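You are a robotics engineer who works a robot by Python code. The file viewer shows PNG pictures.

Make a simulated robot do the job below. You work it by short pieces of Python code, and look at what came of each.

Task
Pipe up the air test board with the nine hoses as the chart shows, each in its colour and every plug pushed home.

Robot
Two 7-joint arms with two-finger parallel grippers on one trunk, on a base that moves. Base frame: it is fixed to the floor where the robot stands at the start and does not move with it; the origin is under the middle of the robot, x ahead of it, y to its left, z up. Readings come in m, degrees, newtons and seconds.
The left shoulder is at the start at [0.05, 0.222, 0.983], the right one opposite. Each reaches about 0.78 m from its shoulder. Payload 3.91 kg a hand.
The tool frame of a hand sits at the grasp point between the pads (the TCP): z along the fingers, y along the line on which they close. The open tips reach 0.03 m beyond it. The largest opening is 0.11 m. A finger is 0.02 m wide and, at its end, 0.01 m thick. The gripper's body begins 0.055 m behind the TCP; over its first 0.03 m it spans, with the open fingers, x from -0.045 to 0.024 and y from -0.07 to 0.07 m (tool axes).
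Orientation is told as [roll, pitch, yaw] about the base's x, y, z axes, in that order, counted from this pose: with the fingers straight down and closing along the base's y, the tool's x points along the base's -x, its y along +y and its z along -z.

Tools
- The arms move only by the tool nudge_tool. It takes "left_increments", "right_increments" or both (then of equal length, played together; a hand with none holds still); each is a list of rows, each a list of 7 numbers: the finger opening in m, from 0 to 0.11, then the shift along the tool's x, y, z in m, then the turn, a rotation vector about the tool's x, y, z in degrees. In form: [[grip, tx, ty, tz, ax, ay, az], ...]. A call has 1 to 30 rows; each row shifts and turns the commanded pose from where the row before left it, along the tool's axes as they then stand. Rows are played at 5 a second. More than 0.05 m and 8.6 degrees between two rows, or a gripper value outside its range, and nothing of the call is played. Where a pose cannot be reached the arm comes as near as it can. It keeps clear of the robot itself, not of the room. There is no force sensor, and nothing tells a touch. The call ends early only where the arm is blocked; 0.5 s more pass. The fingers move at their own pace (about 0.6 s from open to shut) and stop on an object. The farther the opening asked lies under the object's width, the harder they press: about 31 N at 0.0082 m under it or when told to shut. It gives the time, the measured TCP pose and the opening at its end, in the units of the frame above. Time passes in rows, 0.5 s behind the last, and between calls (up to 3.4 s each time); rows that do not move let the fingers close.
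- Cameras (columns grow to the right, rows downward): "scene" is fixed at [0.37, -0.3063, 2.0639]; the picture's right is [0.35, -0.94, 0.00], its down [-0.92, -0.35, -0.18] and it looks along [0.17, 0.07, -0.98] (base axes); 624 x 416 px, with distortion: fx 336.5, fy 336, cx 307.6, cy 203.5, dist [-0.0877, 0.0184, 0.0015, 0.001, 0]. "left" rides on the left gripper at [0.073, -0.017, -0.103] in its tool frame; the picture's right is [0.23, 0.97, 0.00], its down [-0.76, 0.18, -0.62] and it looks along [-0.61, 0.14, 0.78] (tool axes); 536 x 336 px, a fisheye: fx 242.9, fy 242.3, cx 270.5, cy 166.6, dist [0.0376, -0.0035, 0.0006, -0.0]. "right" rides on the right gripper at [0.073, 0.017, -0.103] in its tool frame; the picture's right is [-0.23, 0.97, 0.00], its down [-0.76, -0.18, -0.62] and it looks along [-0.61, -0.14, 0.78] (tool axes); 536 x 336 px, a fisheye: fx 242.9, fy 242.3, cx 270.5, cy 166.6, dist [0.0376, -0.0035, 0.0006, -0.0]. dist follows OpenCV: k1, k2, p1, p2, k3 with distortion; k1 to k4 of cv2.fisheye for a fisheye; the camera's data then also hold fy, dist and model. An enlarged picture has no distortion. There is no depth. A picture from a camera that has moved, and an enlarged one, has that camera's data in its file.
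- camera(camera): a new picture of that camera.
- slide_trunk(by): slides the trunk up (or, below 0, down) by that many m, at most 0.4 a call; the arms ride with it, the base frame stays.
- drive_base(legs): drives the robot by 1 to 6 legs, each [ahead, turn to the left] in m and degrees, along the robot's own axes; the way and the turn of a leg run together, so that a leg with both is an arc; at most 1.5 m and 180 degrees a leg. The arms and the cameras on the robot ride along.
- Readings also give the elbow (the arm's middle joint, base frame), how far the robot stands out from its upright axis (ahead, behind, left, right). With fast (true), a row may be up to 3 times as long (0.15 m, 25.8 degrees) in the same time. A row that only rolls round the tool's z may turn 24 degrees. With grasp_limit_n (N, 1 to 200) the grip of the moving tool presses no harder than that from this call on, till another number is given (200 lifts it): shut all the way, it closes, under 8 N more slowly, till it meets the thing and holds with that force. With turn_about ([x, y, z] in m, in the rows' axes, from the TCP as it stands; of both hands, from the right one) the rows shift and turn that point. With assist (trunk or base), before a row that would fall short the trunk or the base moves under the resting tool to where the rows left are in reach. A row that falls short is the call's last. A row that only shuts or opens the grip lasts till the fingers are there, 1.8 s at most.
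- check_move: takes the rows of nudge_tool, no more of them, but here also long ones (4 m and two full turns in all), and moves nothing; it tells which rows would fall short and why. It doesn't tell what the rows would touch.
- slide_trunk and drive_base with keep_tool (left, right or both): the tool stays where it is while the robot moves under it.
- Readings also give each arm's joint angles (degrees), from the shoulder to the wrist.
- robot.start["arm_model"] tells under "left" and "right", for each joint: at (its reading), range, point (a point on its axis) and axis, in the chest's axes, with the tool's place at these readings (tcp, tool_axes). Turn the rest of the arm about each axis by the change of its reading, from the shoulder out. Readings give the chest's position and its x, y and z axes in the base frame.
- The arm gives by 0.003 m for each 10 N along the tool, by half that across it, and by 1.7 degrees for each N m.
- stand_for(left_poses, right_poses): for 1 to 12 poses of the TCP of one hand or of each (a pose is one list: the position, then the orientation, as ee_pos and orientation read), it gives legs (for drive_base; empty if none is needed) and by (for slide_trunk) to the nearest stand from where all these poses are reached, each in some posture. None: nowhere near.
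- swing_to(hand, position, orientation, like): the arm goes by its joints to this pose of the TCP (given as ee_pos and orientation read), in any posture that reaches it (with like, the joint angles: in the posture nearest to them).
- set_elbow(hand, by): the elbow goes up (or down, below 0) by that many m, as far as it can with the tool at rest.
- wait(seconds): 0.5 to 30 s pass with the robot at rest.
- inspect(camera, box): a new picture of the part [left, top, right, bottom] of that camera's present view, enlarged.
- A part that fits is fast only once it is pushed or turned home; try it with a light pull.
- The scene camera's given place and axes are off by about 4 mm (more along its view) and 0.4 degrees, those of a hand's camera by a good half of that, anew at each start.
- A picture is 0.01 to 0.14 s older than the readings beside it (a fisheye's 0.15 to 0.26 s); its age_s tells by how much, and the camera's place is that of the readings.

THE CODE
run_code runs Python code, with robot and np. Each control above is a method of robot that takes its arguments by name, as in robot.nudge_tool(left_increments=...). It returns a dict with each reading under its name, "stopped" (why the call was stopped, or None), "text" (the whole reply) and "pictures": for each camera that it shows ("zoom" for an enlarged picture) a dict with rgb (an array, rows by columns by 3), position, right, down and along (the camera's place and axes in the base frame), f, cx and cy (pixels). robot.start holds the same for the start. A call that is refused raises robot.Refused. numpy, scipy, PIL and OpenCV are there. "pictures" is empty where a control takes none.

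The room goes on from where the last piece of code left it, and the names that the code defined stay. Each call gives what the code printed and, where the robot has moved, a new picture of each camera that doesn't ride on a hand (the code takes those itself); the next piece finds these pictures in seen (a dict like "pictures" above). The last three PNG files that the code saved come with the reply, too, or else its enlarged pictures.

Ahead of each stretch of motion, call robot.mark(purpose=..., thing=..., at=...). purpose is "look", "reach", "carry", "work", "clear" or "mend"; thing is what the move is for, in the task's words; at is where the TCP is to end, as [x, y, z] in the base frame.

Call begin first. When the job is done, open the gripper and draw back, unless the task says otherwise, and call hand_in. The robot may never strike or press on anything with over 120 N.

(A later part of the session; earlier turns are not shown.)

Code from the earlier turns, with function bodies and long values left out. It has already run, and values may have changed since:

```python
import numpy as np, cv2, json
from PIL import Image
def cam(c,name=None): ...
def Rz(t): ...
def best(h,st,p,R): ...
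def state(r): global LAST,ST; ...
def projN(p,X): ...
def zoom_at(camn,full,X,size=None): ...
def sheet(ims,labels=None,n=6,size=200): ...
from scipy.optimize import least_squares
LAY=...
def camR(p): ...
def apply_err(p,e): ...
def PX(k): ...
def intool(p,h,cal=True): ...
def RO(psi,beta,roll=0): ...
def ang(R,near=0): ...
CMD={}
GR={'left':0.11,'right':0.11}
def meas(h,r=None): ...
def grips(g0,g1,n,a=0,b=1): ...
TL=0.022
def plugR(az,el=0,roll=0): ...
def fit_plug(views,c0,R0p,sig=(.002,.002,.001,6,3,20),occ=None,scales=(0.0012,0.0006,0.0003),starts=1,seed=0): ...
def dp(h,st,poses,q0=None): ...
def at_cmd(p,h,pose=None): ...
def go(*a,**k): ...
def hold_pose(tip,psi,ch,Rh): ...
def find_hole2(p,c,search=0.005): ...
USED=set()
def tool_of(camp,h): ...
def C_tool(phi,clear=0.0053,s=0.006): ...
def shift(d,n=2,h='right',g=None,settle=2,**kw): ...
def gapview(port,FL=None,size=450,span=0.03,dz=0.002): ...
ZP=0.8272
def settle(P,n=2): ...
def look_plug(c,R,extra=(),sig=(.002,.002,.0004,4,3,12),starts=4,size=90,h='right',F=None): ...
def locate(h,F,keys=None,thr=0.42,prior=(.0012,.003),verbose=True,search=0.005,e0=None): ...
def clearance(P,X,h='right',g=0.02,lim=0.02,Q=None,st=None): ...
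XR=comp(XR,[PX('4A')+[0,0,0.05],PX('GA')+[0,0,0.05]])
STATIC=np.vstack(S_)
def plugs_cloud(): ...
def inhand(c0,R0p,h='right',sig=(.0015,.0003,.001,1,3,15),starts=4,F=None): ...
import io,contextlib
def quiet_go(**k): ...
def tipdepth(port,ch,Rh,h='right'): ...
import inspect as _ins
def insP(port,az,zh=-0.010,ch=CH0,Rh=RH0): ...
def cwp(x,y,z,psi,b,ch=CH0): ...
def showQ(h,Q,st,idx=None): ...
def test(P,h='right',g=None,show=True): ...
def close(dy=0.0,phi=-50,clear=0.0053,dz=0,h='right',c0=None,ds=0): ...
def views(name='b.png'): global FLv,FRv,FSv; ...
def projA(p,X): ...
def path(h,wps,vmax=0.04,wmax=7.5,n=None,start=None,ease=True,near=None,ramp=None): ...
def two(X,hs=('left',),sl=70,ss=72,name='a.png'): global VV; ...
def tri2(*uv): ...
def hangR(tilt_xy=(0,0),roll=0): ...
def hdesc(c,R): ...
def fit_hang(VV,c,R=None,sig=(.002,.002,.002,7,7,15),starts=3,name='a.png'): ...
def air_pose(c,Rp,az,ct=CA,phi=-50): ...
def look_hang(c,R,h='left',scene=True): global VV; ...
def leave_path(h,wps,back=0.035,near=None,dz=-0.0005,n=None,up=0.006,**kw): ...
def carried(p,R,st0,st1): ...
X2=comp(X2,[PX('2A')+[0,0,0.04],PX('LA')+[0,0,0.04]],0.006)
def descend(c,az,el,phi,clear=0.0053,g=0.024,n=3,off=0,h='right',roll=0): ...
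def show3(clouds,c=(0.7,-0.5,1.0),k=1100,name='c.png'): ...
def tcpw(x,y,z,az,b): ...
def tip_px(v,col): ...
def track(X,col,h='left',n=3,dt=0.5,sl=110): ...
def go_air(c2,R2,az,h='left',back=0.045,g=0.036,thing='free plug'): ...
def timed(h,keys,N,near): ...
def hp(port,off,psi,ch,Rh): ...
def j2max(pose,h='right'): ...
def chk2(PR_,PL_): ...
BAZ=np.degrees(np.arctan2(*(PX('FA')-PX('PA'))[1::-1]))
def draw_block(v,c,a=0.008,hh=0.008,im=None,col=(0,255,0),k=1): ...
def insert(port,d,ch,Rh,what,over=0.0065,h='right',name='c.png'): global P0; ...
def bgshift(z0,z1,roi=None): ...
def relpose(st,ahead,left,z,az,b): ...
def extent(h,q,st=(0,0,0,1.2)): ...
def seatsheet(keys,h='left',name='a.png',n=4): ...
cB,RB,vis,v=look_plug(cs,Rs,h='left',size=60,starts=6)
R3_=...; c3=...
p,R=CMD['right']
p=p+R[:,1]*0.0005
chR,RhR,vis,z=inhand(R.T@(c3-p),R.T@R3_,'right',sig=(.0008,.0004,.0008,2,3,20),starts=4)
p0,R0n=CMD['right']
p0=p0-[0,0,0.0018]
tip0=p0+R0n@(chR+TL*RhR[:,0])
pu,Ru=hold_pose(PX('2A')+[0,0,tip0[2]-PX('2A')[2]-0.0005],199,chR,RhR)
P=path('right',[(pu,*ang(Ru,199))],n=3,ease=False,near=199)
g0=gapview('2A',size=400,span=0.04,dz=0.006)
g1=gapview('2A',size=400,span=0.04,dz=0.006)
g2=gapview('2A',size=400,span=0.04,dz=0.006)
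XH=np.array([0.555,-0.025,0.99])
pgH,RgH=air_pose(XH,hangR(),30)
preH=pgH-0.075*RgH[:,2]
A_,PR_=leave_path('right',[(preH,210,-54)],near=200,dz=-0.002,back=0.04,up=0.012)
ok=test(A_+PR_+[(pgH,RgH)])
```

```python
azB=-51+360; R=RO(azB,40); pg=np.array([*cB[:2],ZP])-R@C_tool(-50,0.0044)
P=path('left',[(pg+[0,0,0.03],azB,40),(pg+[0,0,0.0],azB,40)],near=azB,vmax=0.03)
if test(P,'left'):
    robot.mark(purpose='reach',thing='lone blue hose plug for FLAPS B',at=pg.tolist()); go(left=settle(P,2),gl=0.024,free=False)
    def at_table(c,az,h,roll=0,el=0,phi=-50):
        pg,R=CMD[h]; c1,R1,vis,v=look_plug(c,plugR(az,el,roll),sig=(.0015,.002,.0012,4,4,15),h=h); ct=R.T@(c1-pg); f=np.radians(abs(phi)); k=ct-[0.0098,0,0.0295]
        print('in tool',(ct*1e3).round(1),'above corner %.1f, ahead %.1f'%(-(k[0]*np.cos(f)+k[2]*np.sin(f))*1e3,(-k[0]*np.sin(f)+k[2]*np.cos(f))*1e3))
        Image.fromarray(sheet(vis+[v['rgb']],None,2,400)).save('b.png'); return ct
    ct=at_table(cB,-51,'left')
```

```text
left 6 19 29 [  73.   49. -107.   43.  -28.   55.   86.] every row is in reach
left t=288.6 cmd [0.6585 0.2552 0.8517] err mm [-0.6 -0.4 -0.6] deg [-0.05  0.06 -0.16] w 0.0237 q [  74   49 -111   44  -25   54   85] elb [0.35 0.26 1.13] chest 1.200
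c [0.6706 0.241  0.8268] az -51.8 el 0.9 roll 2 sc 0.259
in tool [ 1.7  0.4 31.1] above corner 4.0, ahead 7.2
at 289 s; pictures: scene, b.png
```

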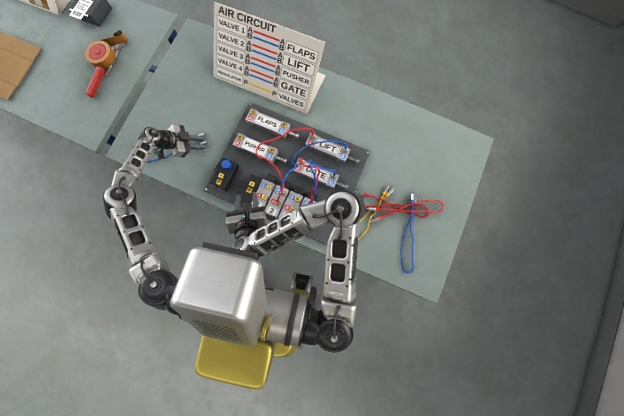

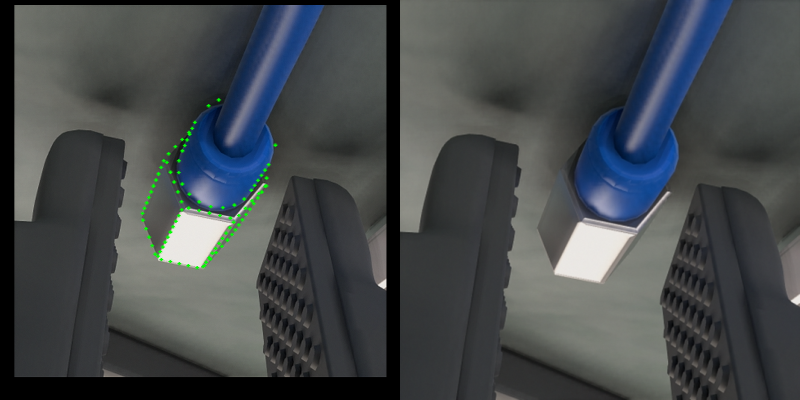

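```python
chL,RhL=close(h='left',dy=0.0003,dz=-0.0009,ds=0.0015)
c=CMD['left'][0]+CMD['left'][1]@chL
PL_=timed('left',[(4,*cwp(c[0]-0.008,c[1]+0.008,0.885,305,35,chL)),(13,*cwp(0.645,0.27,1.10,245,2,chL)),(22,*cwp(0.625,0.235,1.30,180,-38,chL)),(28,*cwp(0.585,0.16,1.39,145,-50,chL)),(38,*cwp(0.512,0.04,1.40,125,-50,chL))],38,309)
ok=test(PL_,'left'); cost,Q,mn=dp('left',ST,PL_,LAST['left_joint angles']); showQ('left',Q,ST)
```

```text
left t=289.5 cmd [0.6597 0.2542 0.8508] err mm [-0.9  0.5 -0.2] deg [ 0.11  0.19 -0.26] w 0.0142 q [  74   49 -111   44  -25   54   85] elb [0.35 0.26 1.14] chest 1.200
left in hand c [ 0.71 -0.17 30.4 ] phi -51.0 side -0.4 roll 3 tip [-16.38  -0.31  44.25] sc 0.304
left max step 0.027 m 9.4 deg
left 38 196 16 [136.  60. -81.  89. -44.  88. -12.] every row is in reach
    0 [  74   49 -108   44  -28   55   87] elb [0.34 0.26 1.14]
    7 [ 100   46 -122   46  -44   79   86] elb [0.36 0.25 1.23]
    15 [ 131   44 -127   65  -71   89   46] elb [0.32 0.24 1.34]
    22 [135  62 -96  82 -78  86   7] elb [0.25 0.28 1.31]
    30 [137  61 -87  80 -52  90 -16] elb [0.25 0.28 1.32]
    37 [136  60 -81  89 -44  88 -12] elb [0.25 0.28 1.32]
at 290 s; pictures: scene, a.png
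```

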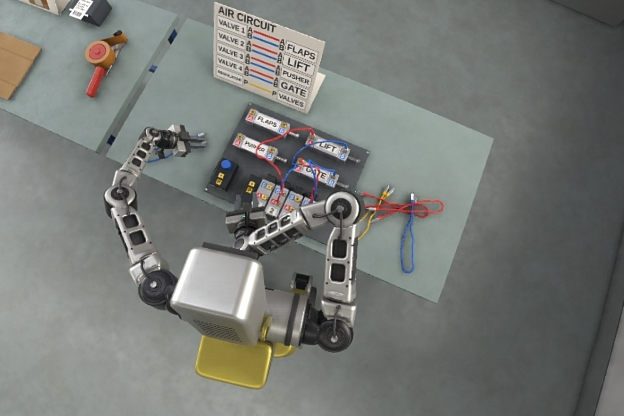

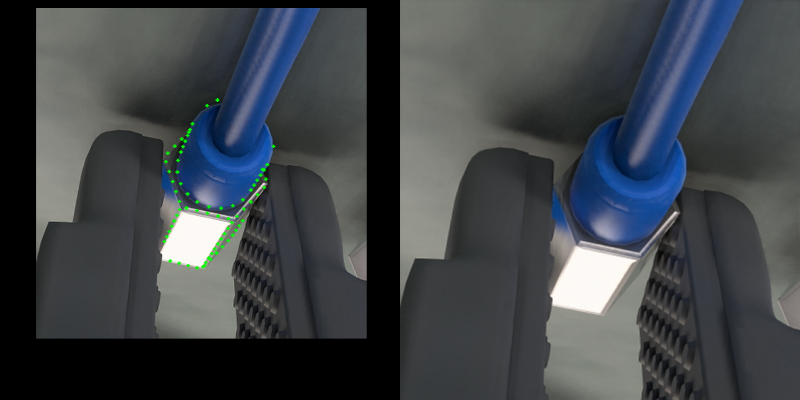

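```python
PL_=timed('left',[(4,*cwp(c[0]-0.008,c[1]+0.008,0.885,303,35,chL)),(14,*cwp(0.645,0.27,1.10,245,2,chL)),(25,*cwp(0.625,0.235,1.30,180,-38,chL)),(31,*cwp(0.585,0.16,1.39,147,-50,chL)),(41,*cwp(0.515,0.045,1.40,125,-50,chL))],41,309)
if test(PL_,'left'):
    robot.mark(purpose='carry',thing='blue hose, its free plug to the right hand',at=PL_[-1][0].tolist()); go(left=PL_); views()
```

```text
left max step 0.024 m 8.0 deg
left 41 176 17 [143.  60. -91.  88. -41.  86. -16.] every row is in reach
left t=298.4 cmd [0.5012 0.0644 1.419 ] err mm [-0.8  0.1 -0.8] deg [ 0.07 -0.11 -0.05] w 0.0142 q [146  60 -95  90 -39  85 -17] elb [0.23 0.28 1.34] chest 1.201
at 299 s; pictures: scene, b.png
```

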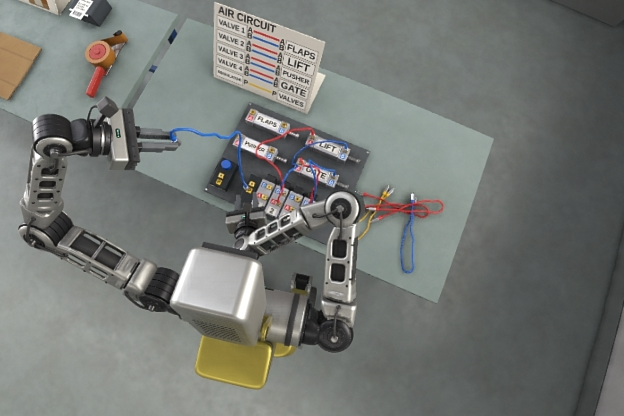

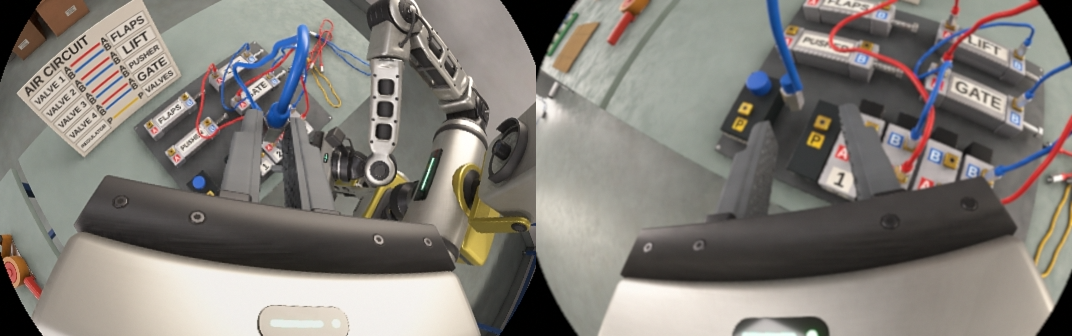

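```python
X=np.array([0.565,-0.018,1.0]); two(X,hs=('right',),sl=90)
```

```text
[500, 754]
at 300 s; pictures: a.png
```

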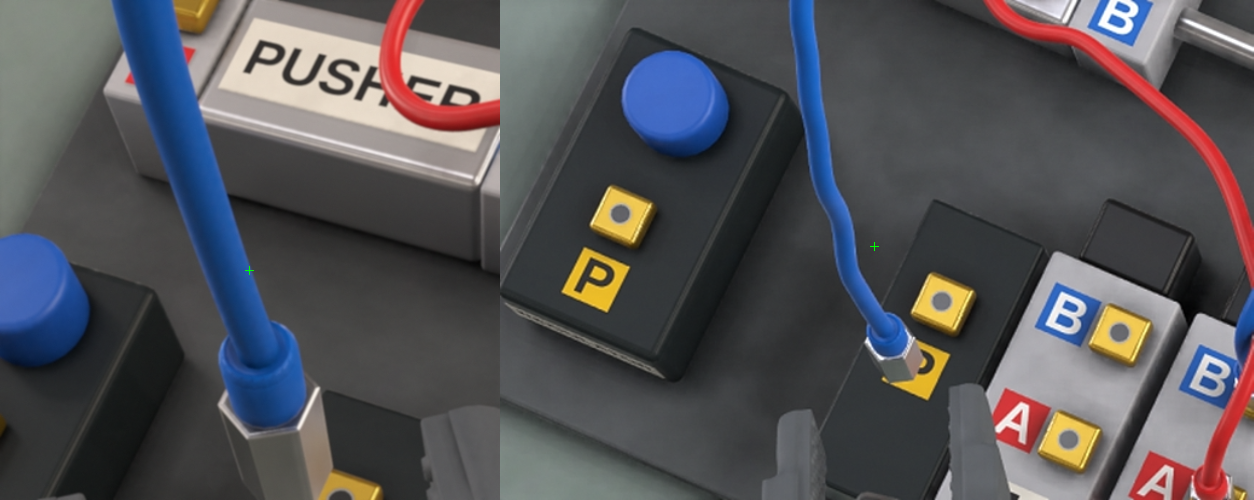

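```python
X,e=tri2((279,452),(893,355)); print(X,e); two(X,hs=('right',),sl=70); c2,R2=fit_hang(VV,X)
r_=go_air(c2,R2,28,h='right',thing='free plug of the blue hose')
```

```text
[ 0.5343 -0.0367  1.0005] [0.0005, 0.0005]
[500, 754]
c [ 0.5342 -0.041   1.0015] lean xy [-11.7 -18.1] deg, flats az 18 sc [np.float64(0.256), np.float64(0.249), np.float64(0.259)]
right 6 39 16 [ 104.   -7. -103.  104. -111.   82.   91.] every row is in reach
right t=301.7 cmd [ 0.5201 -0.0442  1.0243] err mm [-1.1  1.   0.2] deg [0.1  0.01 0.06] w 0.0358 q [ 104   -7 -103  104 -112   82   91] elb [ 0.53 -0.32  1.27] chest 1.201
c [ 0.5338 -0.0426  1.002 ] lean xy [-12.2 -13.7] deg, flats az 26 sc 0.152 | in tool [-0.8  1.6 26.3] phi -48.3 side -4.0 roll -3
at 302 s; pictures: scene, a.png, b.png
```

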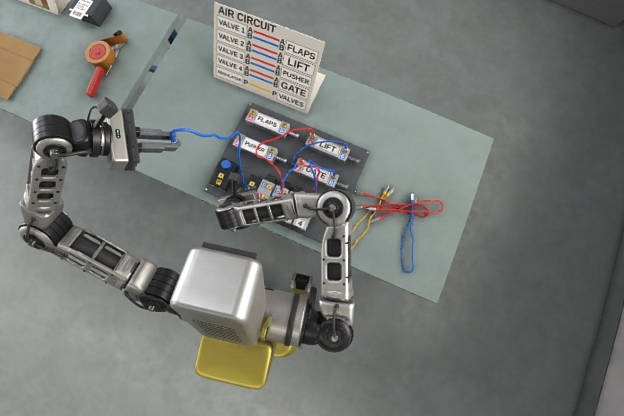

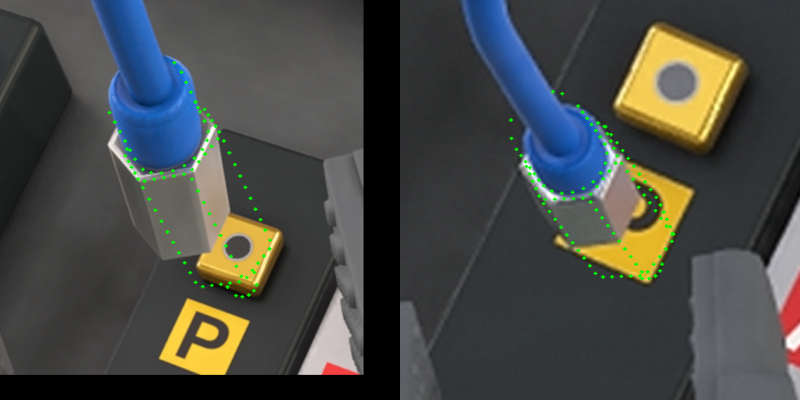

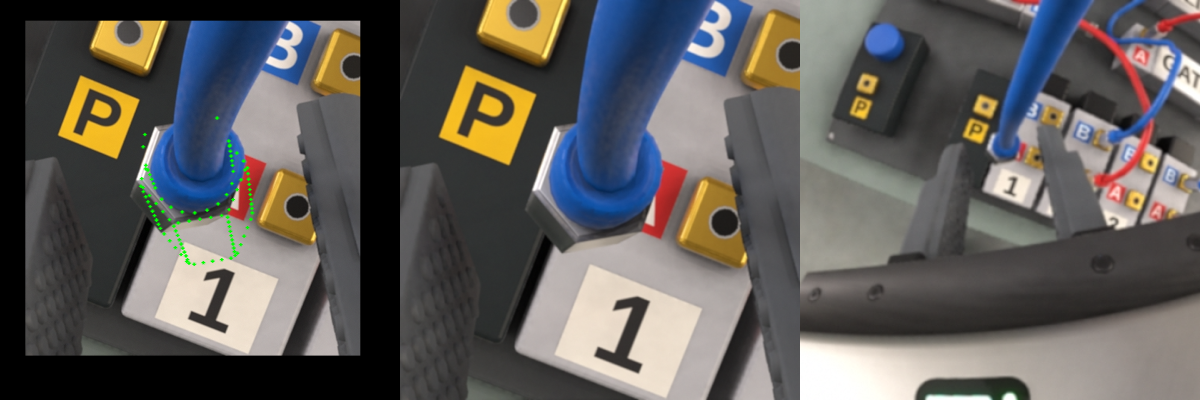

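```python
F=at_cmd(cam('right'),'right'); v3=at_cmd(zoom_at('right',F,X,84),'right')
def fit_hang(VV,c,R=None,sig=(.0012,.0012,.0012,3,3,12),starts=3,name='a.png',tilt=(0,0)):
    out=[]
    for R_ in ([hangR(tilt,roll=r_) for r_ in (0,15,30,45)] if R is None else [R]):
        out.append(fit_plug(VV,np.asarray(c,float),R_,sig=sig,starts=starts,scales=(0.001,0.0005,0.0003)))
    c,R,sc,vis=max(out,key=lambda o:o[2]); print(hdesc(c,R),'sc',[round(float(o[2]),3) for o in out]); Image.fromarray(sheet(vis,None,len(vis),400)).save(name); return c,R
c2,R2=fit_hang(VV+[v3],X+[0,0,0.001],tilt=(0,-0.05))
```

```text
c [ 0.5355 -0.0378  1.004 ] lean xy [-1.6 -1.5] deg, flats az 22 sc [0.245, 0.245, 0.247, 0.247]
at 302 s; pictures: a.png
```

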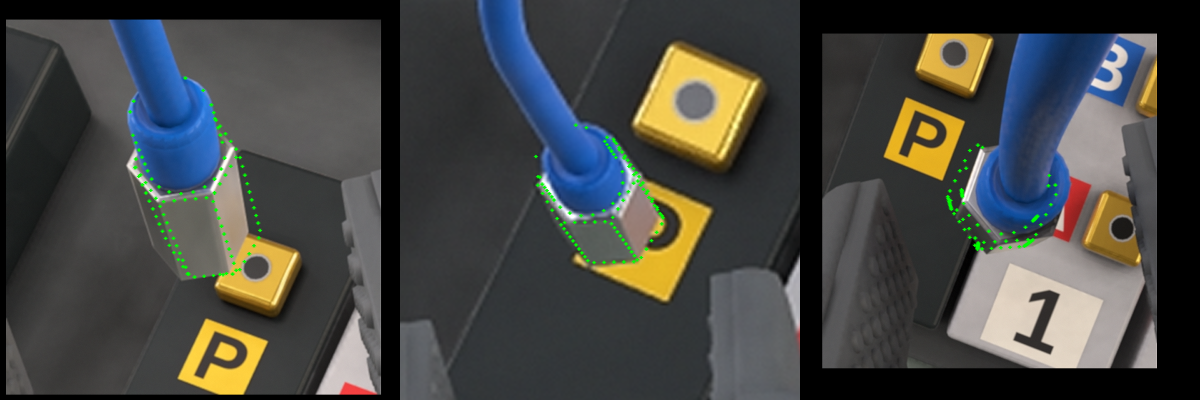

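```python
c2,R2=fit_hang(VV,X+[0,0,0.002],tilt=(0,-0.03))
pg,Rg=air_pose(c2,R2,25); P=path('right',[(pg,*ang(Rg,205))],near=205)
if test(P):
    go(right=settle(P,2)); c3,R3_=look_hang(c2,R2,'right')
```

```text
c [ 0.5353 -0.0365  1.0029] lean xy [-4.1  0.9] deg, flats az 28 sc [0.275, 0.284, 0.287, 0.279]
right 5 28 17 [ 102.   -3. -108.  115. -134.   81.  114.] every row is in reach
right t=303.2 cmd [ 0.5179 -0.0455  1.0214] err mm [-1.3 -1.1 -0.5] deg [-0.28  0.08  0.15] w 0.0358 q [ 101   -3 -107  115 -134   82  114] elb [ 0.53 -0.34  1.25] chest 1.201
c [ 0.5327 -0.0367  1.0044] lean xy [-3.7  1.4] deg, flats az 28 sc 0.286 | in tool [-0.3 -1.  24.4] phi -49.3 side -0.3 roll -3
at 303 s; pictures: scene, a.png, b.png
```

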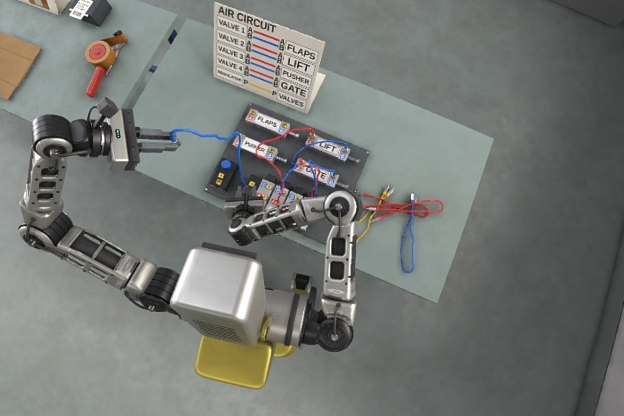

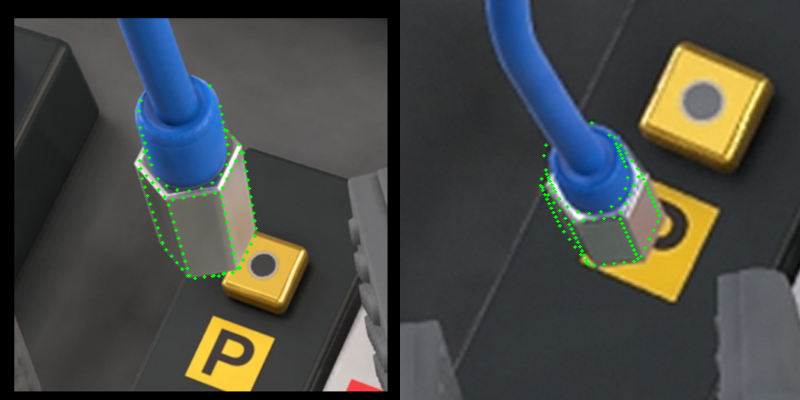

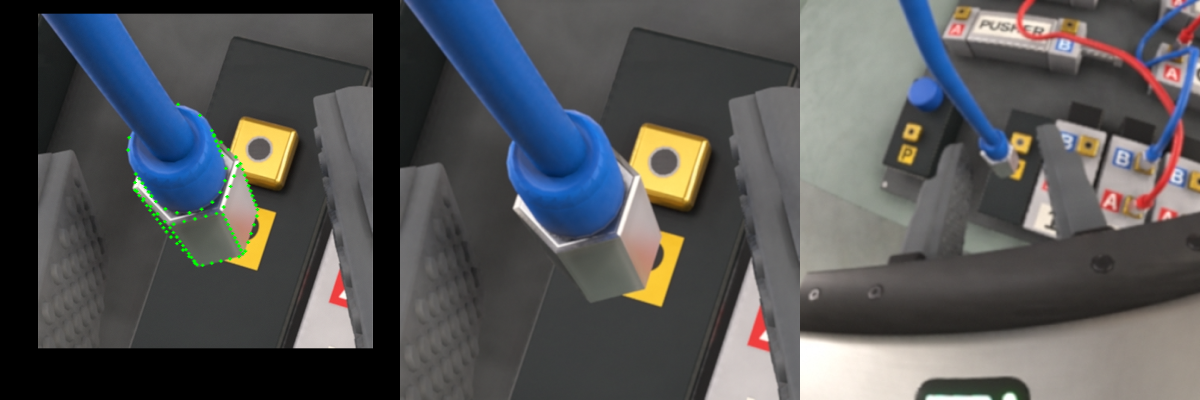

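```python
chR,RhR=close(h='right',c0=np.array([-0.0018,0,0.0257]),dy=-0.0008,ds=-0.002)
chR0,chL0=chR.copy(),chL.copy()
for az in (-45,-55,-62,-70):
    m,q=best('left',ST,*insP('FB',az,-0.017,chL,RhL)); print(az,round(m),None if q is None else q.round())
N=20
PL_=timed('left',[(7,*cwp(0.68,0.035,1.27,125,-50,chL)),(13,*cwp(0.80,-0.015,1.07,124,-50,chL)),(17,*hp('FB',[0,0,0.045],124,chL,RhL)),(20,*hp('FB',[0,0,0.006],124,chL,RhL))],N,125)
PR_=timed('right',[(9,*cwp(0.56,-0.06,0.975,198,-50,chR)),(15,*hp('1B',[-0.002,0.001,0.03],192,chR,RhR)),(19,*hp('1B',[0,0,0.006],192,chR,RhR))],N,205)
print(chk2(PR_,PL_)[:300]); clearance(PL_,np.vstack([STATIC]),'left',g=0.014); clearance(PL_,X2,'left',g=0.014); clearance(PR_,np.vstack([STATIC,XR,X2,plugs_cloud()]),g=0.014)
```

```text
right t=304.2 cmd [ 0.5175 -0.045   1.0234] err mm [ 0.5  0.7 -1. ] deg [-0.26 -0.05  0.15] w 0.0142 q [ 101   -3 -107  115 -134   82  114] elb [ 0.54 -0.34  1.25] chest 1.201
right in hand c [-1.8   0.09 26.5 ] phi -49.2 side 0.7 roll -2 tip [-18.46   0.36  40.88] sc 0.278
-45 29 [ 54.   7. -25.  41.  64. -56. 124.]
-55 -99 None
-62 -99 None
-70 -99 None
left max step 0.043 m 0.4 deg
right max step 0.010 m 1.4 deg
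every row is in reach
  min 0.020 finger row 19/20 at [ 0.83 -0.03  0.88] | close: 19:fi20
  min 0.000 rail row 17/20 at [ 0.73 -0.01  0.97] | close: 16:ra14 17:ra0 18:ra0 19:ra0
  min 0.002 finger row 18/20 at [ 0.53 -0.11  0.95] | close: 9:fi20 10:fi14 11:fi11 12:fi10 13:fi11 14:fi9 15:fi7 16:fi6 17:fi4 18:fi2 19:fi2
at 304 s; pictures: scene, a.png
```

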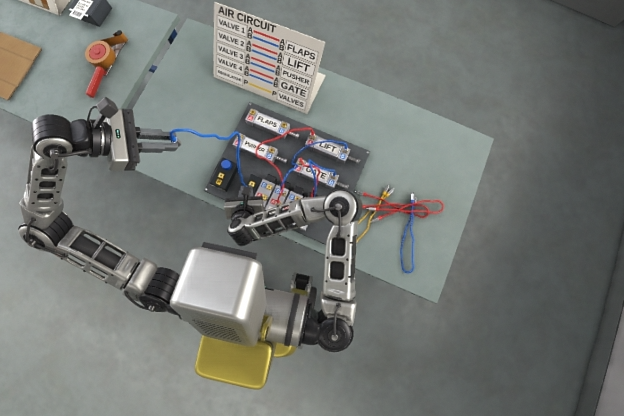

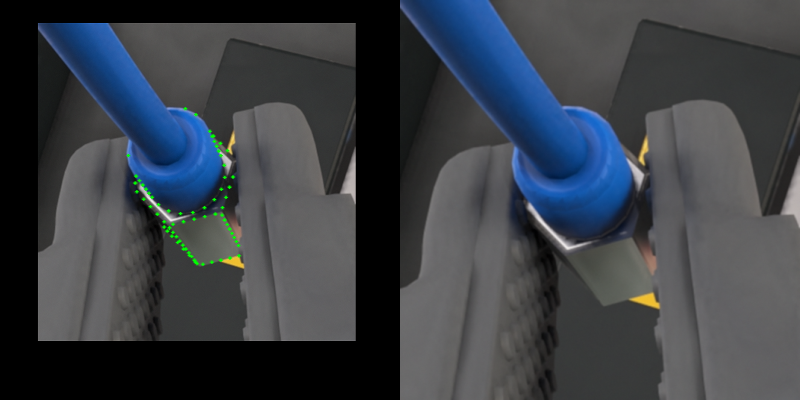

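```python
PL_=timed('left',[(7,*cwp(0.68,0.035,1.27,127,-50,chL)),(13,*cwp(0.80,-0.015,1.07,130,-50,chL)),(17,*hp('FB',[0,0,0.045],132,chL,RhL)),(20,*hp('FB',[0,0,0.006],132,chL,RhL))],N,125)
PR_=timed('right',[(9,*cwp(0.56,-0.06,0.975,196,-50,chR)),(15,*hp('1B',[-0.002,0.001,0.03],189,chR,RhR)),(19,*hp('1B',[0,0,0.006],189,chR,RhR))],N,205)
t=chk2(PR_+[insP('1B',9,-0.018,chR,RhR)],PL_+[insP('FB',-48,-0.018,chL,RhL)]); print(t[:200])
def measure1(port,ch,Rh,h='right',name='b.png',keep=True):
    """in-hand pose: sideways and angles refitted, the place along the plug's axis kept"""
    F=cam(h); e,i1,l1=locate(h,F); pt,Rt=tool_of(apply_err(at_cmd(F,h),e),h)
    m=intool(F,h)['position']; r=(ch-m)/np.linalg.norm(ch-m)
    c1,R1,vis,z=inhand(ch-0.0007*r,Rh,h,F=F,sig=(.0008,.0003,.0008,1,2,8)); a=Rt@R1[:,0]; d=pt+Rt@c1+TL*a-PX(port)
    print('tool dev',((pt-CMD[h][0])*1e3).round(2),'tip-port',(d*1e3).round(2),'tilt',np.degrees(a[:2]).round(1),'axial change %.2f'%((c1-ch)@Rh[:,0]*1e3))
    v=apply_err(at_cmd(z,h),e); im=draw_block(v,PX(port),0.009)
    for t in np.arange(0,6.28,0.3): cv2.circle(im,tuple(np.round(projN(v,PX(port)+0.0039*np.array([np.cos(t),np.sin(t),0]))*8).astype(int).tolist()),10,(255,0,255),-1,cv2.LINE_AA,3)
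    Image.fromarray(sheet([vis,im,F['rgb'][:,100:436]],None,3,380)).save(name); return d,c1,R1
if 'short' not in t:
    robot.mark(purpose='carry',thing='blue hose to FLAPS B and valve 1 B',at=PL_[-1][0].tolist())
    go(right=settle(PR_,2),left=settle(PL_,2))
    dL,chL,RhL=measure1('FB',chL,RhL,'left','a.png'); dR,chR,RhR=measure1('1B',chR,RhR,'right','b.png')
```

```text
left max step 0.043 m 0.7 deg
right max step 0.010 m 1.6 deg
every row is in reach
right t=308.7 cmd [ 0.5698 -0.0807  0.9273] err mm [ 0.5 -0.1 -0.6] deg [-0.29 -0.24 -0.05] w 0.0142 q [  91   -6 -121  104 -143   85  127] elb [ 0.54 -0.33  1.2 ] chest 1.203
left t=308.7 cmd [ 0.8157 -0.0217  0.9272] err mm [-1.8 -1.9 -0.9] deg [-0.08  0.36 -0.05] w 0.0142 q [ 77  19 -99  43 -42  36 -62] elb [0.45 0.14 1.13] chest 1.203
left cam shift mm [-0.11 -1.    0.76] deg [-0.1   0.09  0.08] 3A:0.2 3B:0.1
left in hand c [ 0.43 -0.07 30.39] phi -51.3 side 0.1 roll 0 tip [-16.75  -0.04  44.14] sc 0.307
tool dev [-0.24 -1.2   0.81] tip-port [-1.21 -1.7   6.37] tilt [-0.7 -0.2] axial change 0.22
right cam shift mm [ 0.14 -0.37 -1.41] deg [-0.05 -0.21  0.01] PA:0.2 RP:0.5 VP:0.5 1A:1.0 3B:0.6
right in hand c [-1.8   0.05 26.31] phi -49.4 side 0.5 roll -3 tip [-18.5    0.25  40.63] sc 0.338
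tool dev [ 0.56 -0.46 -1.33] tip-port [ 0.58 -0.46  4.78] tilt [0.  0.1] axial change -0.13
at 309 s; pictures: scene, a.png, b.png
```

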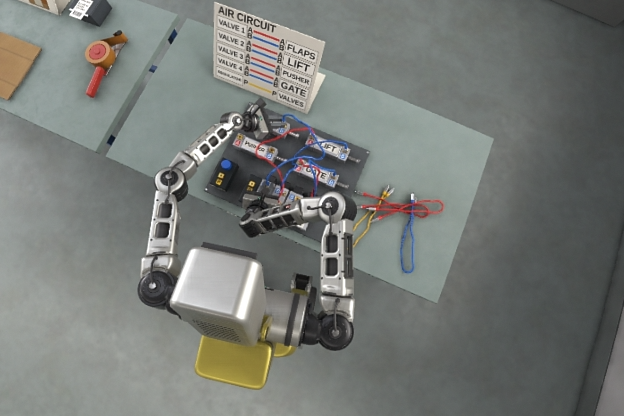

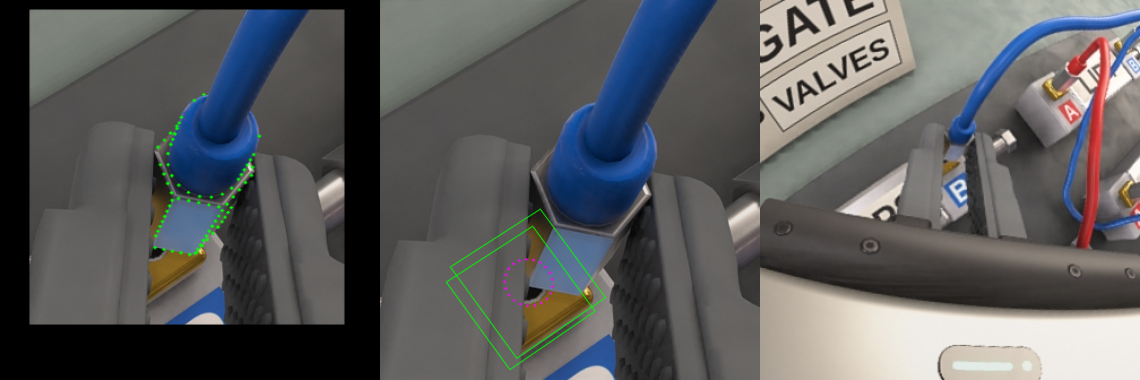

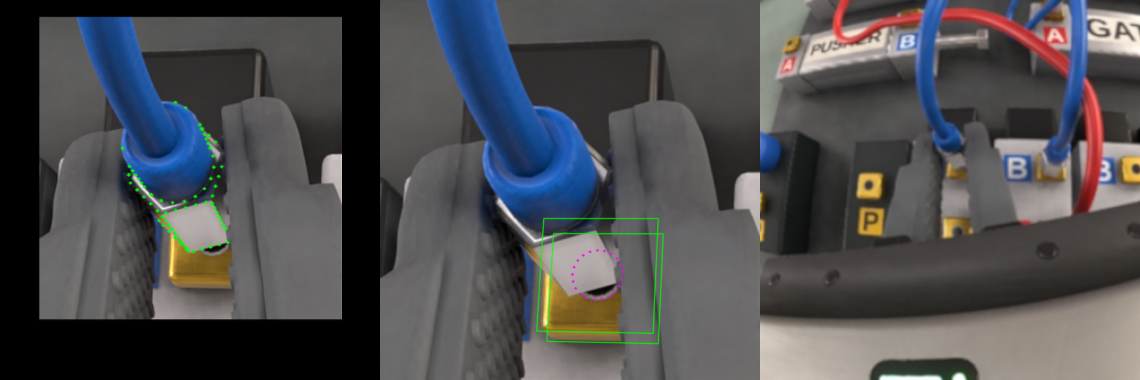

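```python
RB_=Rz(np.array(np.radians(BAZ)))
def rbox(a=0.0085,hh=0.008,r=0.0012):
    s=np.array([[np.cos(t)*np.cos(u),np.sin(t)*np.cos(u),np.sin(u)] for t in np.arange(0,6.28,0.393) for u in (-1.57,-0.8,0,0.8,1.57)])
    return np.vstack([np.array([sx*(a-r),sy*(a-r),z])+r*s for sx in(-1,1) for sy in(-1,1) for z in(-r,-hh+r)])@RB_.T
BOX=rbox()
def plug_pts(c,R,grow=0.0006):
    t=np.arange(0,6.28,0.52); ring=lambda x,r:np.stack([np.full_like(t,x),r*np.cos(t),r*np.sin(t)],1)
    return [np.vstack([ring(-0.012,0.0077+grow),ring(0.012,0.0077+grow)])@R.T+c,np.vstack([ring(-0.025,0.0056+grow),ring(-0.012,0.0056+grow)])@R.T+c,np.vstack([ring(0.012,0.0026+grow),ring(0.022,0.0026+grow)])@R.T+c]
def hand_pts(pose,w):
    p,R=pose; o=[]
    for s in(-1,1):
        for t,z1 in((0.0115,0.031),(0.0165,0.004)): o.append(np.array([[x,s*y,z] for x in(-.011,.011) for y in(w/2-0.0012,w/2+t) for z in(-0.056,z1)])@R.T+p)
    o.append(np.array([[x,y,z] for x in(-.025,.026) for y in(-.073,.073) for z in(-.065,-.054)])@R.T+p); return o
def hull_mask(shape,uv,ss=1):
    m=np.zeros(shape,np.uint8); cv2.fillConvexPoly(m,np.round(cv2.convexHull(np.clip(uv,-3000,3000).astype(np.float32))*16).astype(np.int32),255,cv2.LINE_AA,4); return m.astype(np.float32)/255
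def find_block(v,c,occ,search=0.0035,box=None):
    f=v['rgb'].astype(np.float32); ye=np.clip(((np.minimum(f[...,0],f[...,1]*1.25)-f[...,2])/(f.sum(-1)/3+20)-0.12)/0.3,0,1); H,W=ye.shape
    M=hull_mask((H,W),projN(v,(BOX if box is None else box)+c)); t=np.arange(0,6.28,0.2); M*=1-hull_mask((H,W),projN(v,c+0.0039*np.stack([np.cos(t),np.sin(t),0*t],1)))
    val=np.ones((H,W),np.float32)
    for P in occ:
        if ((P-v['position'])@v['along']).min()>0.005: val*=1-hull_mask((H,W),projN(v,P))
    m=v['f']/((c-v['position'])@v['along']); k=int(search*m)+1; kk=max(int(0.0016*m),2)*2+1
    E=M-cv2.blur(M,(kk,kk)); near=(cv2.blur(M,(kk,kk))>0.02)&(cv2.blur(M,(kk,kk))<0.98); T=(2*M-1)*near
    ys_,xs_=np.nonzero(near)
    if len(ys_)<20: return None,0,0,None
    y0,y1,x0,x1=ys_.min(),ys_.max()+1,xs_.min(),xs_.max()+1; pad=lambda a:np.pad(a,k)[y0:y1+2*k,x0:x1+2*k].astype(np.float32)
    S=cv2.matchTemplate(pad((2*ye-1)*val),T[y0:y1,x0:x1].astype(np.float32),cv2.TM_CCORR); N_=cv2.matchTemplate(pad(val),near[y0:y1,x0:x1].astype(np.float32),cv2.TM_CCORR)
    i,j=np.unravel_index(S.argmax(),S.shape); sc=S[i,j]/max(N_[i,j],1); frac=N_[i,j]/near.sum()
    if not(0<i<2*k and 0<j<2*k): return None,0,0,None
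    sub=lambda a,b,c_:0.5*(a-c_)/min(a-2*b+c_,-1e-9); d=np.array([j-k+sub(S[i,j-1],S[i,j],S[i,j+1]),i-k+sub(S[i-1,j],S[i,j],S[i+1,j])])
    im=(v['rgb']*(0.45+0.55*val[...,None])).astype(np.uint8); Ms=cv2.warpAffine(M,np.float32([[1,0,d[0]],[0,1,d[1]]]),(W,H)); cs,_=cv2.findContours((Ms>0.5).astype(np.uint8),cv2.RETR_LIST,cv2.CHAIN_APPROX_NONE); cv2.drawContours(im,cs,-1,(255,0,255),1)
    uv=projN(v,c)+d; z=200/(0.036*m); return uv,float(sc),float(frac),cv2.warpAffine(im,np.float32([[z,0,100-z*uv[0]],[0,z,100-z*uv[1]]]),(200,200),flags=cv2.INTER_AREA)
F=cam('right'); e,_,_=locate('right',F); ims=[];lb=[]
for k in ('VP','RP','PA','3B','1A'):
    v=apply_err(at_cmd(zoom_at('right',at_cmd(F,'right'),PX(k),60),'right'),e); uv0,s0,_=find_hole2(v,PX(k)); m=v['f']/((PX(k)-v['position'])@v['along'])
    o=[find_block(v,PX(k),hand_pts(CMD['right'],0.014),box=rbox(a,hh)) for a,hh in((0.008,0.008),(0.0085,0.008),(0.009,0.008),(0.0085,0.007))]
    print(k,[(None if u is None else ((u-uv0)/m*1e3).round(2).tolist(),round(s,2),round(fr,2)) for u,s,fr,_ in o]); ims.append(o[1][3] if o[1][3] is not None else np.zeros((200,200,3),np.uint8))
Image.fromarray(sheet(ims,None,5,260)).save('c.png')
```

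```text
right cam shift mm [ 0.14 -0.36 -1.4 ] deg [-0.05 -0.21  0.01] PA:0.2 RP:0.5 VP:0.5 1A:1.0 3B:0.6
VP [([0.04, -0.02], 0.59, 1.0), ([0.03, 0.04], 0.82, 0.99), ([0.06, 0.1], 0.88, 0.97), ([0.04, 0.01], 0.76, 1.0)]
RP [([0.31, 0.04], 0.65, 1.0), ([0.23, -0.0], 0.82, 1.0), ([0.08, 0.08], 0.82, 1.0), ([0.59, 0.07], 0.73, 1.0)]
PA [([0.24, 0.19], 0.71, 1.0), ([0.31, 0.34], 0.86, 1.0), ([0.14, 0.22], 0.71, 1.0), ([0.49, 0.51], 0.74, 1.0)]
3B [([-0.0, -0.04], 0.63, 1.0), ([-0.18, 0.02], 0.88, 0.99), ([-0.08, 0.0], 0.79, 0.97), ([-0.19, 0.03], 0.81, 0.99)]
1A [([-0.32, -0.83], 0.95, 0.12), ([0.13, -0.3], 0.95, 0.12), ([0.57, 0.21], 0.95, 0.11), ([0.13, -0.3], 0.95, 0.12)]
at 309 s; pictures: c.png
```

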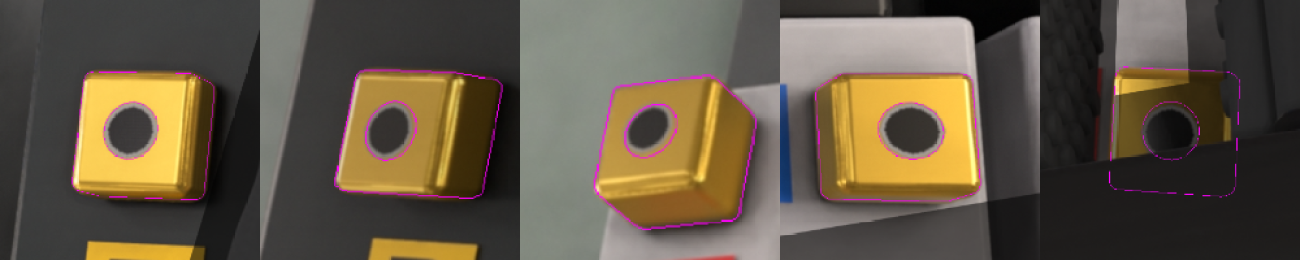

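```python
BOX=rbox(0.0086)
def locate2(h,F,held=None,verbose=True,name=None,prior=(.0015,.004)):
    base0=at_cmd(F,h); e=np.zeros(6); R=camR(base0);t=base0['position']; zs={}
    for k in LAY:
        c=PX(k); d=np.linalg.norm(c-t)
        if (t[2]-c[2])/d<0.15 or d>0.55: continue
        z=zoom_at(h,base0,c,int(np.clip(0.05/d*243,44,90)))
        if z is not None: zs[k]=at_cmd(z,h)
    for it in range(2):
        pose=tool_of(apply_err(base0,e),h); occ=hand_pts(pose,max(LAST[h+'_gripper_width'],0.0135))
        if held is not None: occ+=plug_pts(pose[0]+pose[1]@held[0],pose[1]@held[1])
        for k in USED: occ+=plug_pts(PX(k)+[0,0,0.012],hangR(),0.001)[:2]
        obs=[];ims=[];lb=[]
        for k,z in zs.items():
            v=apply_err(z,e); uv,sc,fr,vis=find_block(v,PX(k),occ,0.004 if it==0 else 0.002)
            if uv is None or sc<0.55 or fr<0.13: continue
            ims.append(vis);lb.append('%s %.2f %.2f'%(k,sc,fr)); d=np.linalg.norm(PX(k)-t)
            obs.append((k,np.array([(uv[0]-v['cx'])/v['f'],(uv[1]-v['cy'])/v['f']]),(0.00015/d+0.0003)/np.sqrt(fr)/min(sc/0.8,1)**2,v))
        def f(x,obs):
            o=[]
            for k,n_,s,v in obs:
                vv=apply_err(zs[k],x); D=(PX(k)-vv['position'])@camR(vv); o+=list((D[:2]/D[2]-n_)/(s*(1+n_@n_)))
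            return np.r_[o,x[:3]/prior[0],x[3:]/prior[1]]
        while True:
            s=least_squares(f,e,args=(obs,),x_scale=1e-3); rr=np.linalg.norm(s.fun[:-6].reshape(-1,2),axis=1)
            if len(obs)>2 and rr.max()>2.5: obs.pop(int(rr.argmax()))
            else: break
        e=s.x
    if verbose: print(h,'cam shift mm',(R@e[:3]*1e3).round(2),'deg',np.degrees(R@e[3:]).round(2),' '.join('%s:%.1f'%(o[0],r) for o,r in zip(obs,rr)))
    if name and ims: Image.fromarray(sheet(ims,lb,7,180)).save(name)
    return e
def measure1(port,ch,Rh,h='right',name='b.png'):
    F=cam(h); m=intool(F,h)['position']; r=(ch-m)/np.linalg.norm(ch-m)
    c1,R1,vis,z=inhand(ch-0.0007*r,Rh,h,F=F,sig=(.0008,.0003,.0008,1,2,8))
    e=locate2(h,F,(c1,R1),name='c.png'); pt,Rt=tool_of(apply_err(at_cmd(F,h),e),h); a=Rt@R1[:,0]; d=pt+Rt@c1+TL*a-PX(port)
    print('tool dev',((pt-CMD[h][0])*1e3).round(2),'tip-port',(d*1e3).round(2),'tilt',np.degrees(a[:2]).round(1),'axial change %.2f'%((c1-ch)@Rh[:,0]*1e3))
    v=apply_err(at_cmd(z,h),e); im=draw_block(v,PX(port),0.0086)
    for t in np.arange(0,6.28,0.3): cv2.circle(im,tuple(np.round(projN(v,PX(port)+0.0039*np.array([np.cos(t),np.sin(t),0]))*8).astype(int).tolist()),10,(255,0,255),-1,cv2.LINE_AA,3)
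    Image.fromarray(sheet([vis,im,F['rgb'][:,100:436]],None,3,380)).save(name); return d,c1,R1
dR,chR,RhR=measure1('1B',chR,RhR,'right','b.png'); dL,chL,RhL=measure1('FB',chL,RhL,'left','a.png')
```

```text
right in hand c [-1.73  0.02 26.25] phi -49.4 side 0.5 roll -3 tip [-18.44   0.21  40.55] sc 0.335
right cam shift mm [ 0.31 -0.42 -1.09] deg [-0.04 -0.18  0.01] PA:0.4 PB:0.1 GA:0.2 GB:0.3 RP:0.5 VP:0.2 1B:0.4 2B:0.5 3B:0.3 4B:0.2
tool dev [ 0.68 -0.48 -1.02] tip-port [ 0.64 -0.43  5.19] tilt [-0.1  0.1] axial change -0.09
left in hand c [ 0.37 -0.04 30.46] phi -51.4 side 0.2 roll 1 tip [-16.81   0.04  44.2 ] sc 0.313
left cam shift mm [-0.55 -1.31  0.33] deg [-0.17  0.1   0.05] LA:0.1 LB:0.1 GA:0.1 GB:0.1 2A:0.2 2B:0.3 3A:0.2 3B:0.2 4A:0.1 4B:0.1
tool dev [-0.73 -1.66  0.43] tip-port [-1.77 -2.28  5.92] tilt [-0.9 -0.3] axial change 0.08
at 309 s; pictures: b.png, c.png, a.png
```

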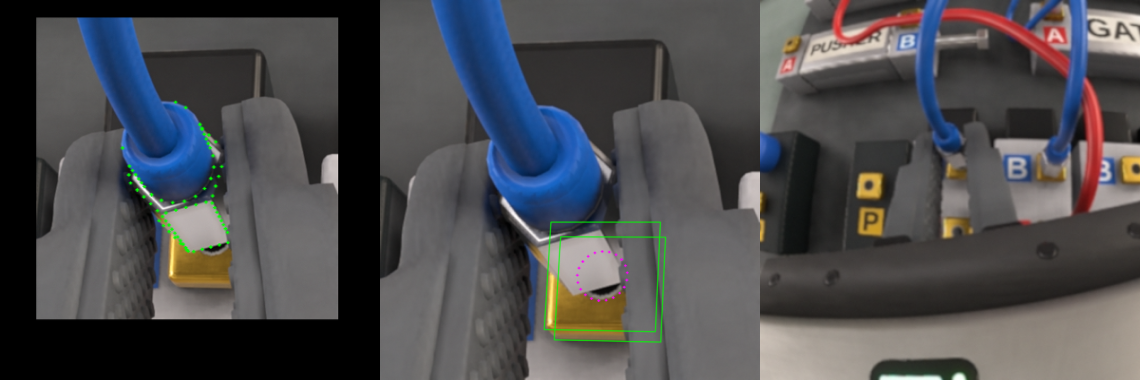

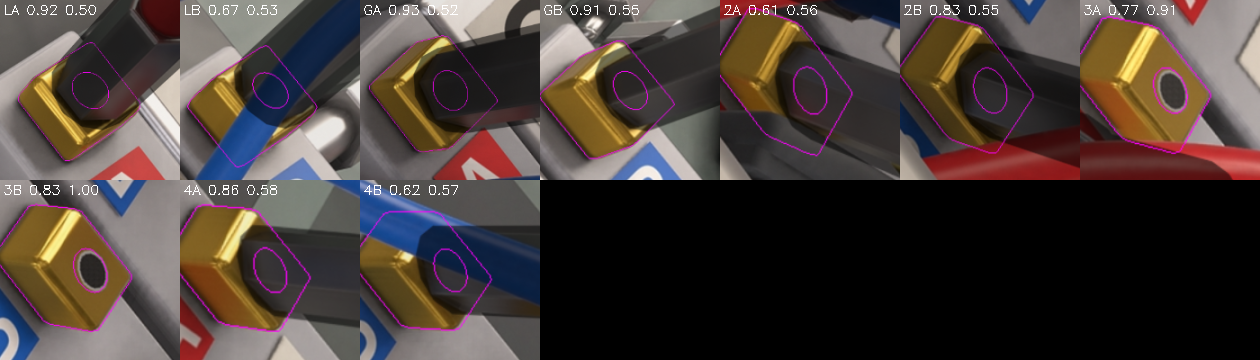

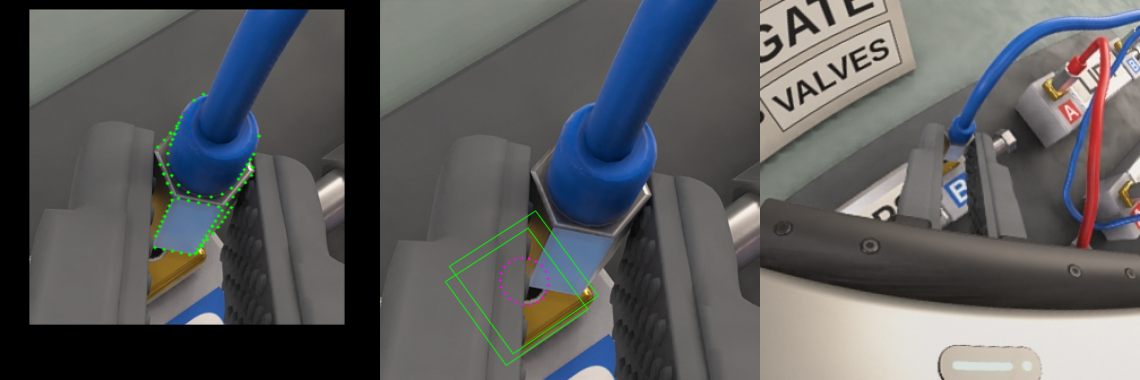

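```python
def insert(port,d,ch,Rh,what,over=0.0068,h='right',name='c.png',pull=0.0014):
    p,R=CMD[h]; p0=p-d; tot=0.010+over; ims=[]; global P0; P0=p0
    def mv(zs,s=2): quiet_go(**{h:settle([(p0+[0,0,z],R) for z in zs],s)})
    def rd(nm,fit=True):
        F=cam(h); c_,R_=ch,Rh
        if fit:
            m=intool(F,h)['position']; r=(ch-m)/np.linalg.norm(ch-m)
            with contextlib.redirect_stdout(io.StringIO()): c_,R_,vis,z=inhand(ch-0.0007*r,Rh,h,sig=(.0007,.0003,.0006,1,2,5),starts=2,F=F)
        e=locate2(h,F,(c_,R_),verbose=False); pt,Rt=tool_of(apply_err(at_cmd(F,h),e),h)
        if fit: ims.append(draw_block(apply_err(at_cmd(z,h),e),pt+Rt@(c_+0.012*R_[:,0]),0.0086))
        t=pt+Rt@(c_+TL*R_[:,0])-PX(port); dev=(pt+Rt@(ch+TL*Rh[:,0]))-(CMD[h][0]+R@(ch+TL*Rh[:,0])); print(nm,'tip',(t*1e3).round(2),'dev',(dev*1e3).round(1),'slide in hand %.2f'%((c_-ch)@Rh[:,0]*1e3)); return t,dev
    def out(): Image.fromarray(sheet(ims,None,len(ims),380)).save(name)
    robot.mark(purpose='work',thing=what,at=(p0+[0,0,-0.010]).tolist())
    mv([max(d[2]-0.001,0.001)]+list(np.linspace(max(d[2]-0.001,0.001),-0.0055,3)[1:]),2)
    t,dev0=rd('entered',False)
    if t[2]>-0.0018: print('NOT IN'); return False
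    dz0=d[2]-(p+R@(ch+TL*Rh[:,0])-PX(port))[2]   # the arm's own height error when unloaded
    mv(np.linspace(-0.0055,-tot,5)[1:]); t1,dev=rd('pressed'); load=dev[2]-dz0
    if load<0.0058: tot+=0.0066-load; mv([-tot],2); t1,dev=rd('pressed more'); load=dev[2]-dz0
    print('load mm %.1f'%(load*1e3))
    if t1[2]>-0.0084: out(); print('NOT HOME?'); return False
    zs=-tot+load; NEUT[h]=-pull
    robot.mark(purpose='work',thing='light pull: '+what,at=(p0+[0,0,zs]).tolist())
    mv([(zs+pull-tot)/2,zs+pull]); t2,dev=rd('pulled'); out(); print('pull mm %.1f'%((dev[2]-dz0)*1e3))
    if t2[2]-t1[2]>0.0006: print('MOVED UNDER PULL?'); return False
    USED.add(port); return True
NEUT={}
okL=insert('FB',dL,chL,RhL,'blue plug into FLAPS B',h='left'); print(okL)
```

```text
entered tip [-0.25  0.44 -3.22] dev [-1.  -1.3  2.7] slide in hand 0.00
pressed tip [  1.12   1.09 -17.26] dev [-0.  0.  0.] slide in hand 0.01
pressed more tip [  0.7    1.71 -24.34] dev [-0.  0.  0.] slide in hand 0.03
load mm -0.5
pulled tip [  0.56   1.92 -23.34] dev [-0.  0. -0.] slide in hand -0.02
pull mm -0.5
MOVED UNDER PULL?
False
at 313 s; pictures: scene, c.png
```

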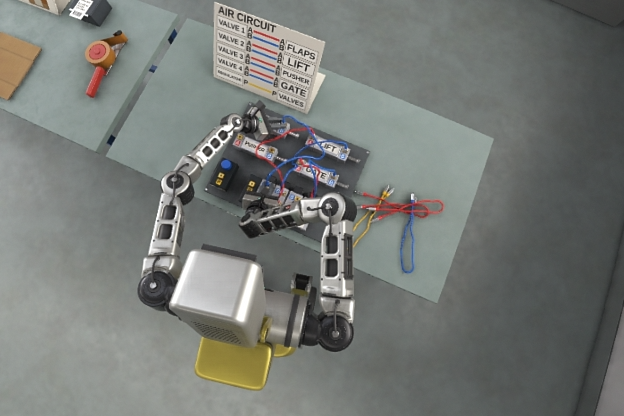

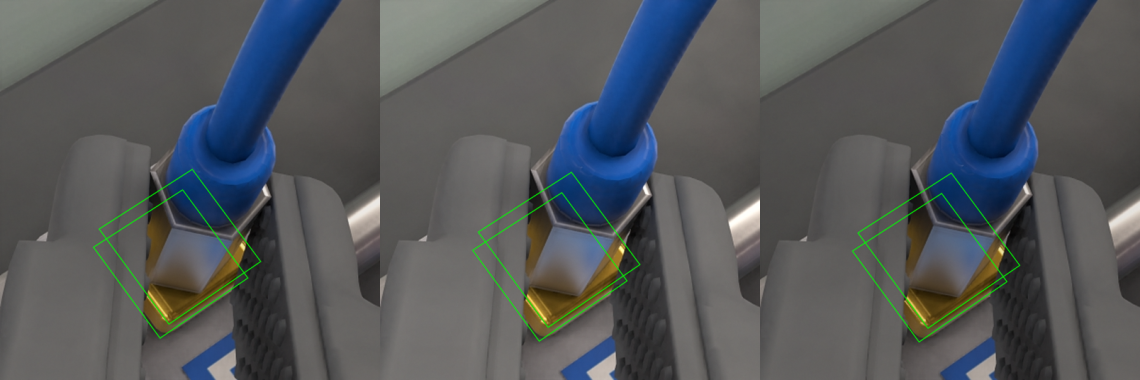

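```python
src=_ins.getsource(locate2).replace("base0=at_cmd(F,h); e=np.zeros(6); R=camR(base0);t=base0['position']; zs={}","base0=at_cmd(F,h); R=camR(base0);t=base0['position']; zs={}; rp=cor(F,h); e=np.r_[R.T@(rp['position']-t),Rot.from_matrix(R.T@camR(rp)).as_rotvec()]\n    if np.linalg.norm(e[:3])<0.0025 and np.linalg.norm(e[3:])<0.006: e=e*0.3\n    e0=e.copy(); global NOBS").replace("x[:3]/prior[0],x[3:]/prior[1]","(x-e0)[:3]/prior[0],(x-e0)[3:]/prior[1]").replace("        e=s.x\n","        e=s.x; NOBS=len(obs)\n").replace("z=zoom_at(h,base0,c,","z=zoom_at(h,apply_err(base0,e0),c,")
exec(src)
def tipnow(port,ch,Rh,h):
    F=cam(h); e=locate2(h,F,(ch,Rh)); pt,Rt=tool_of(apply_err(at_cmd(F,h),e),h); p,R=CMD[h]; tp=ch+TL*Rh[:,0]
    t=pt+Rt@tp-PX(port); dev=pt+Rt@tp-p-R@tp; print('tip',(t*1e3).round(2),'dev',(dev*1e3).round(2),'n',NOBS,'reading dev',((meas(h)[0]-p)*1e3).round(1)); return t,dev
t1,dev=tipnow('FB',chL,RhL,'left'); zA=robot.inspect(camera='left',box=[190,70,350,230])['pictures']['zoom']
```

```text
left cam shift mm [-2.3   1.04 11.07] deg [-1.17 -0.73 -0.22] LA:0.2 GA:0.1 GB:0.0 2B:0.1 3A:0.2 3B:0.1 4A:0.1 4B:0.1
tip [  0.31  -0.56 -10.81] dev [-0.47 -2.33 12.56] n 8 reading dev [-1.3 -1.7 11.9]
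at 313 s; pictures: 2163_zoom.png, 2164_zoom.png, 2165_zoom.png
```

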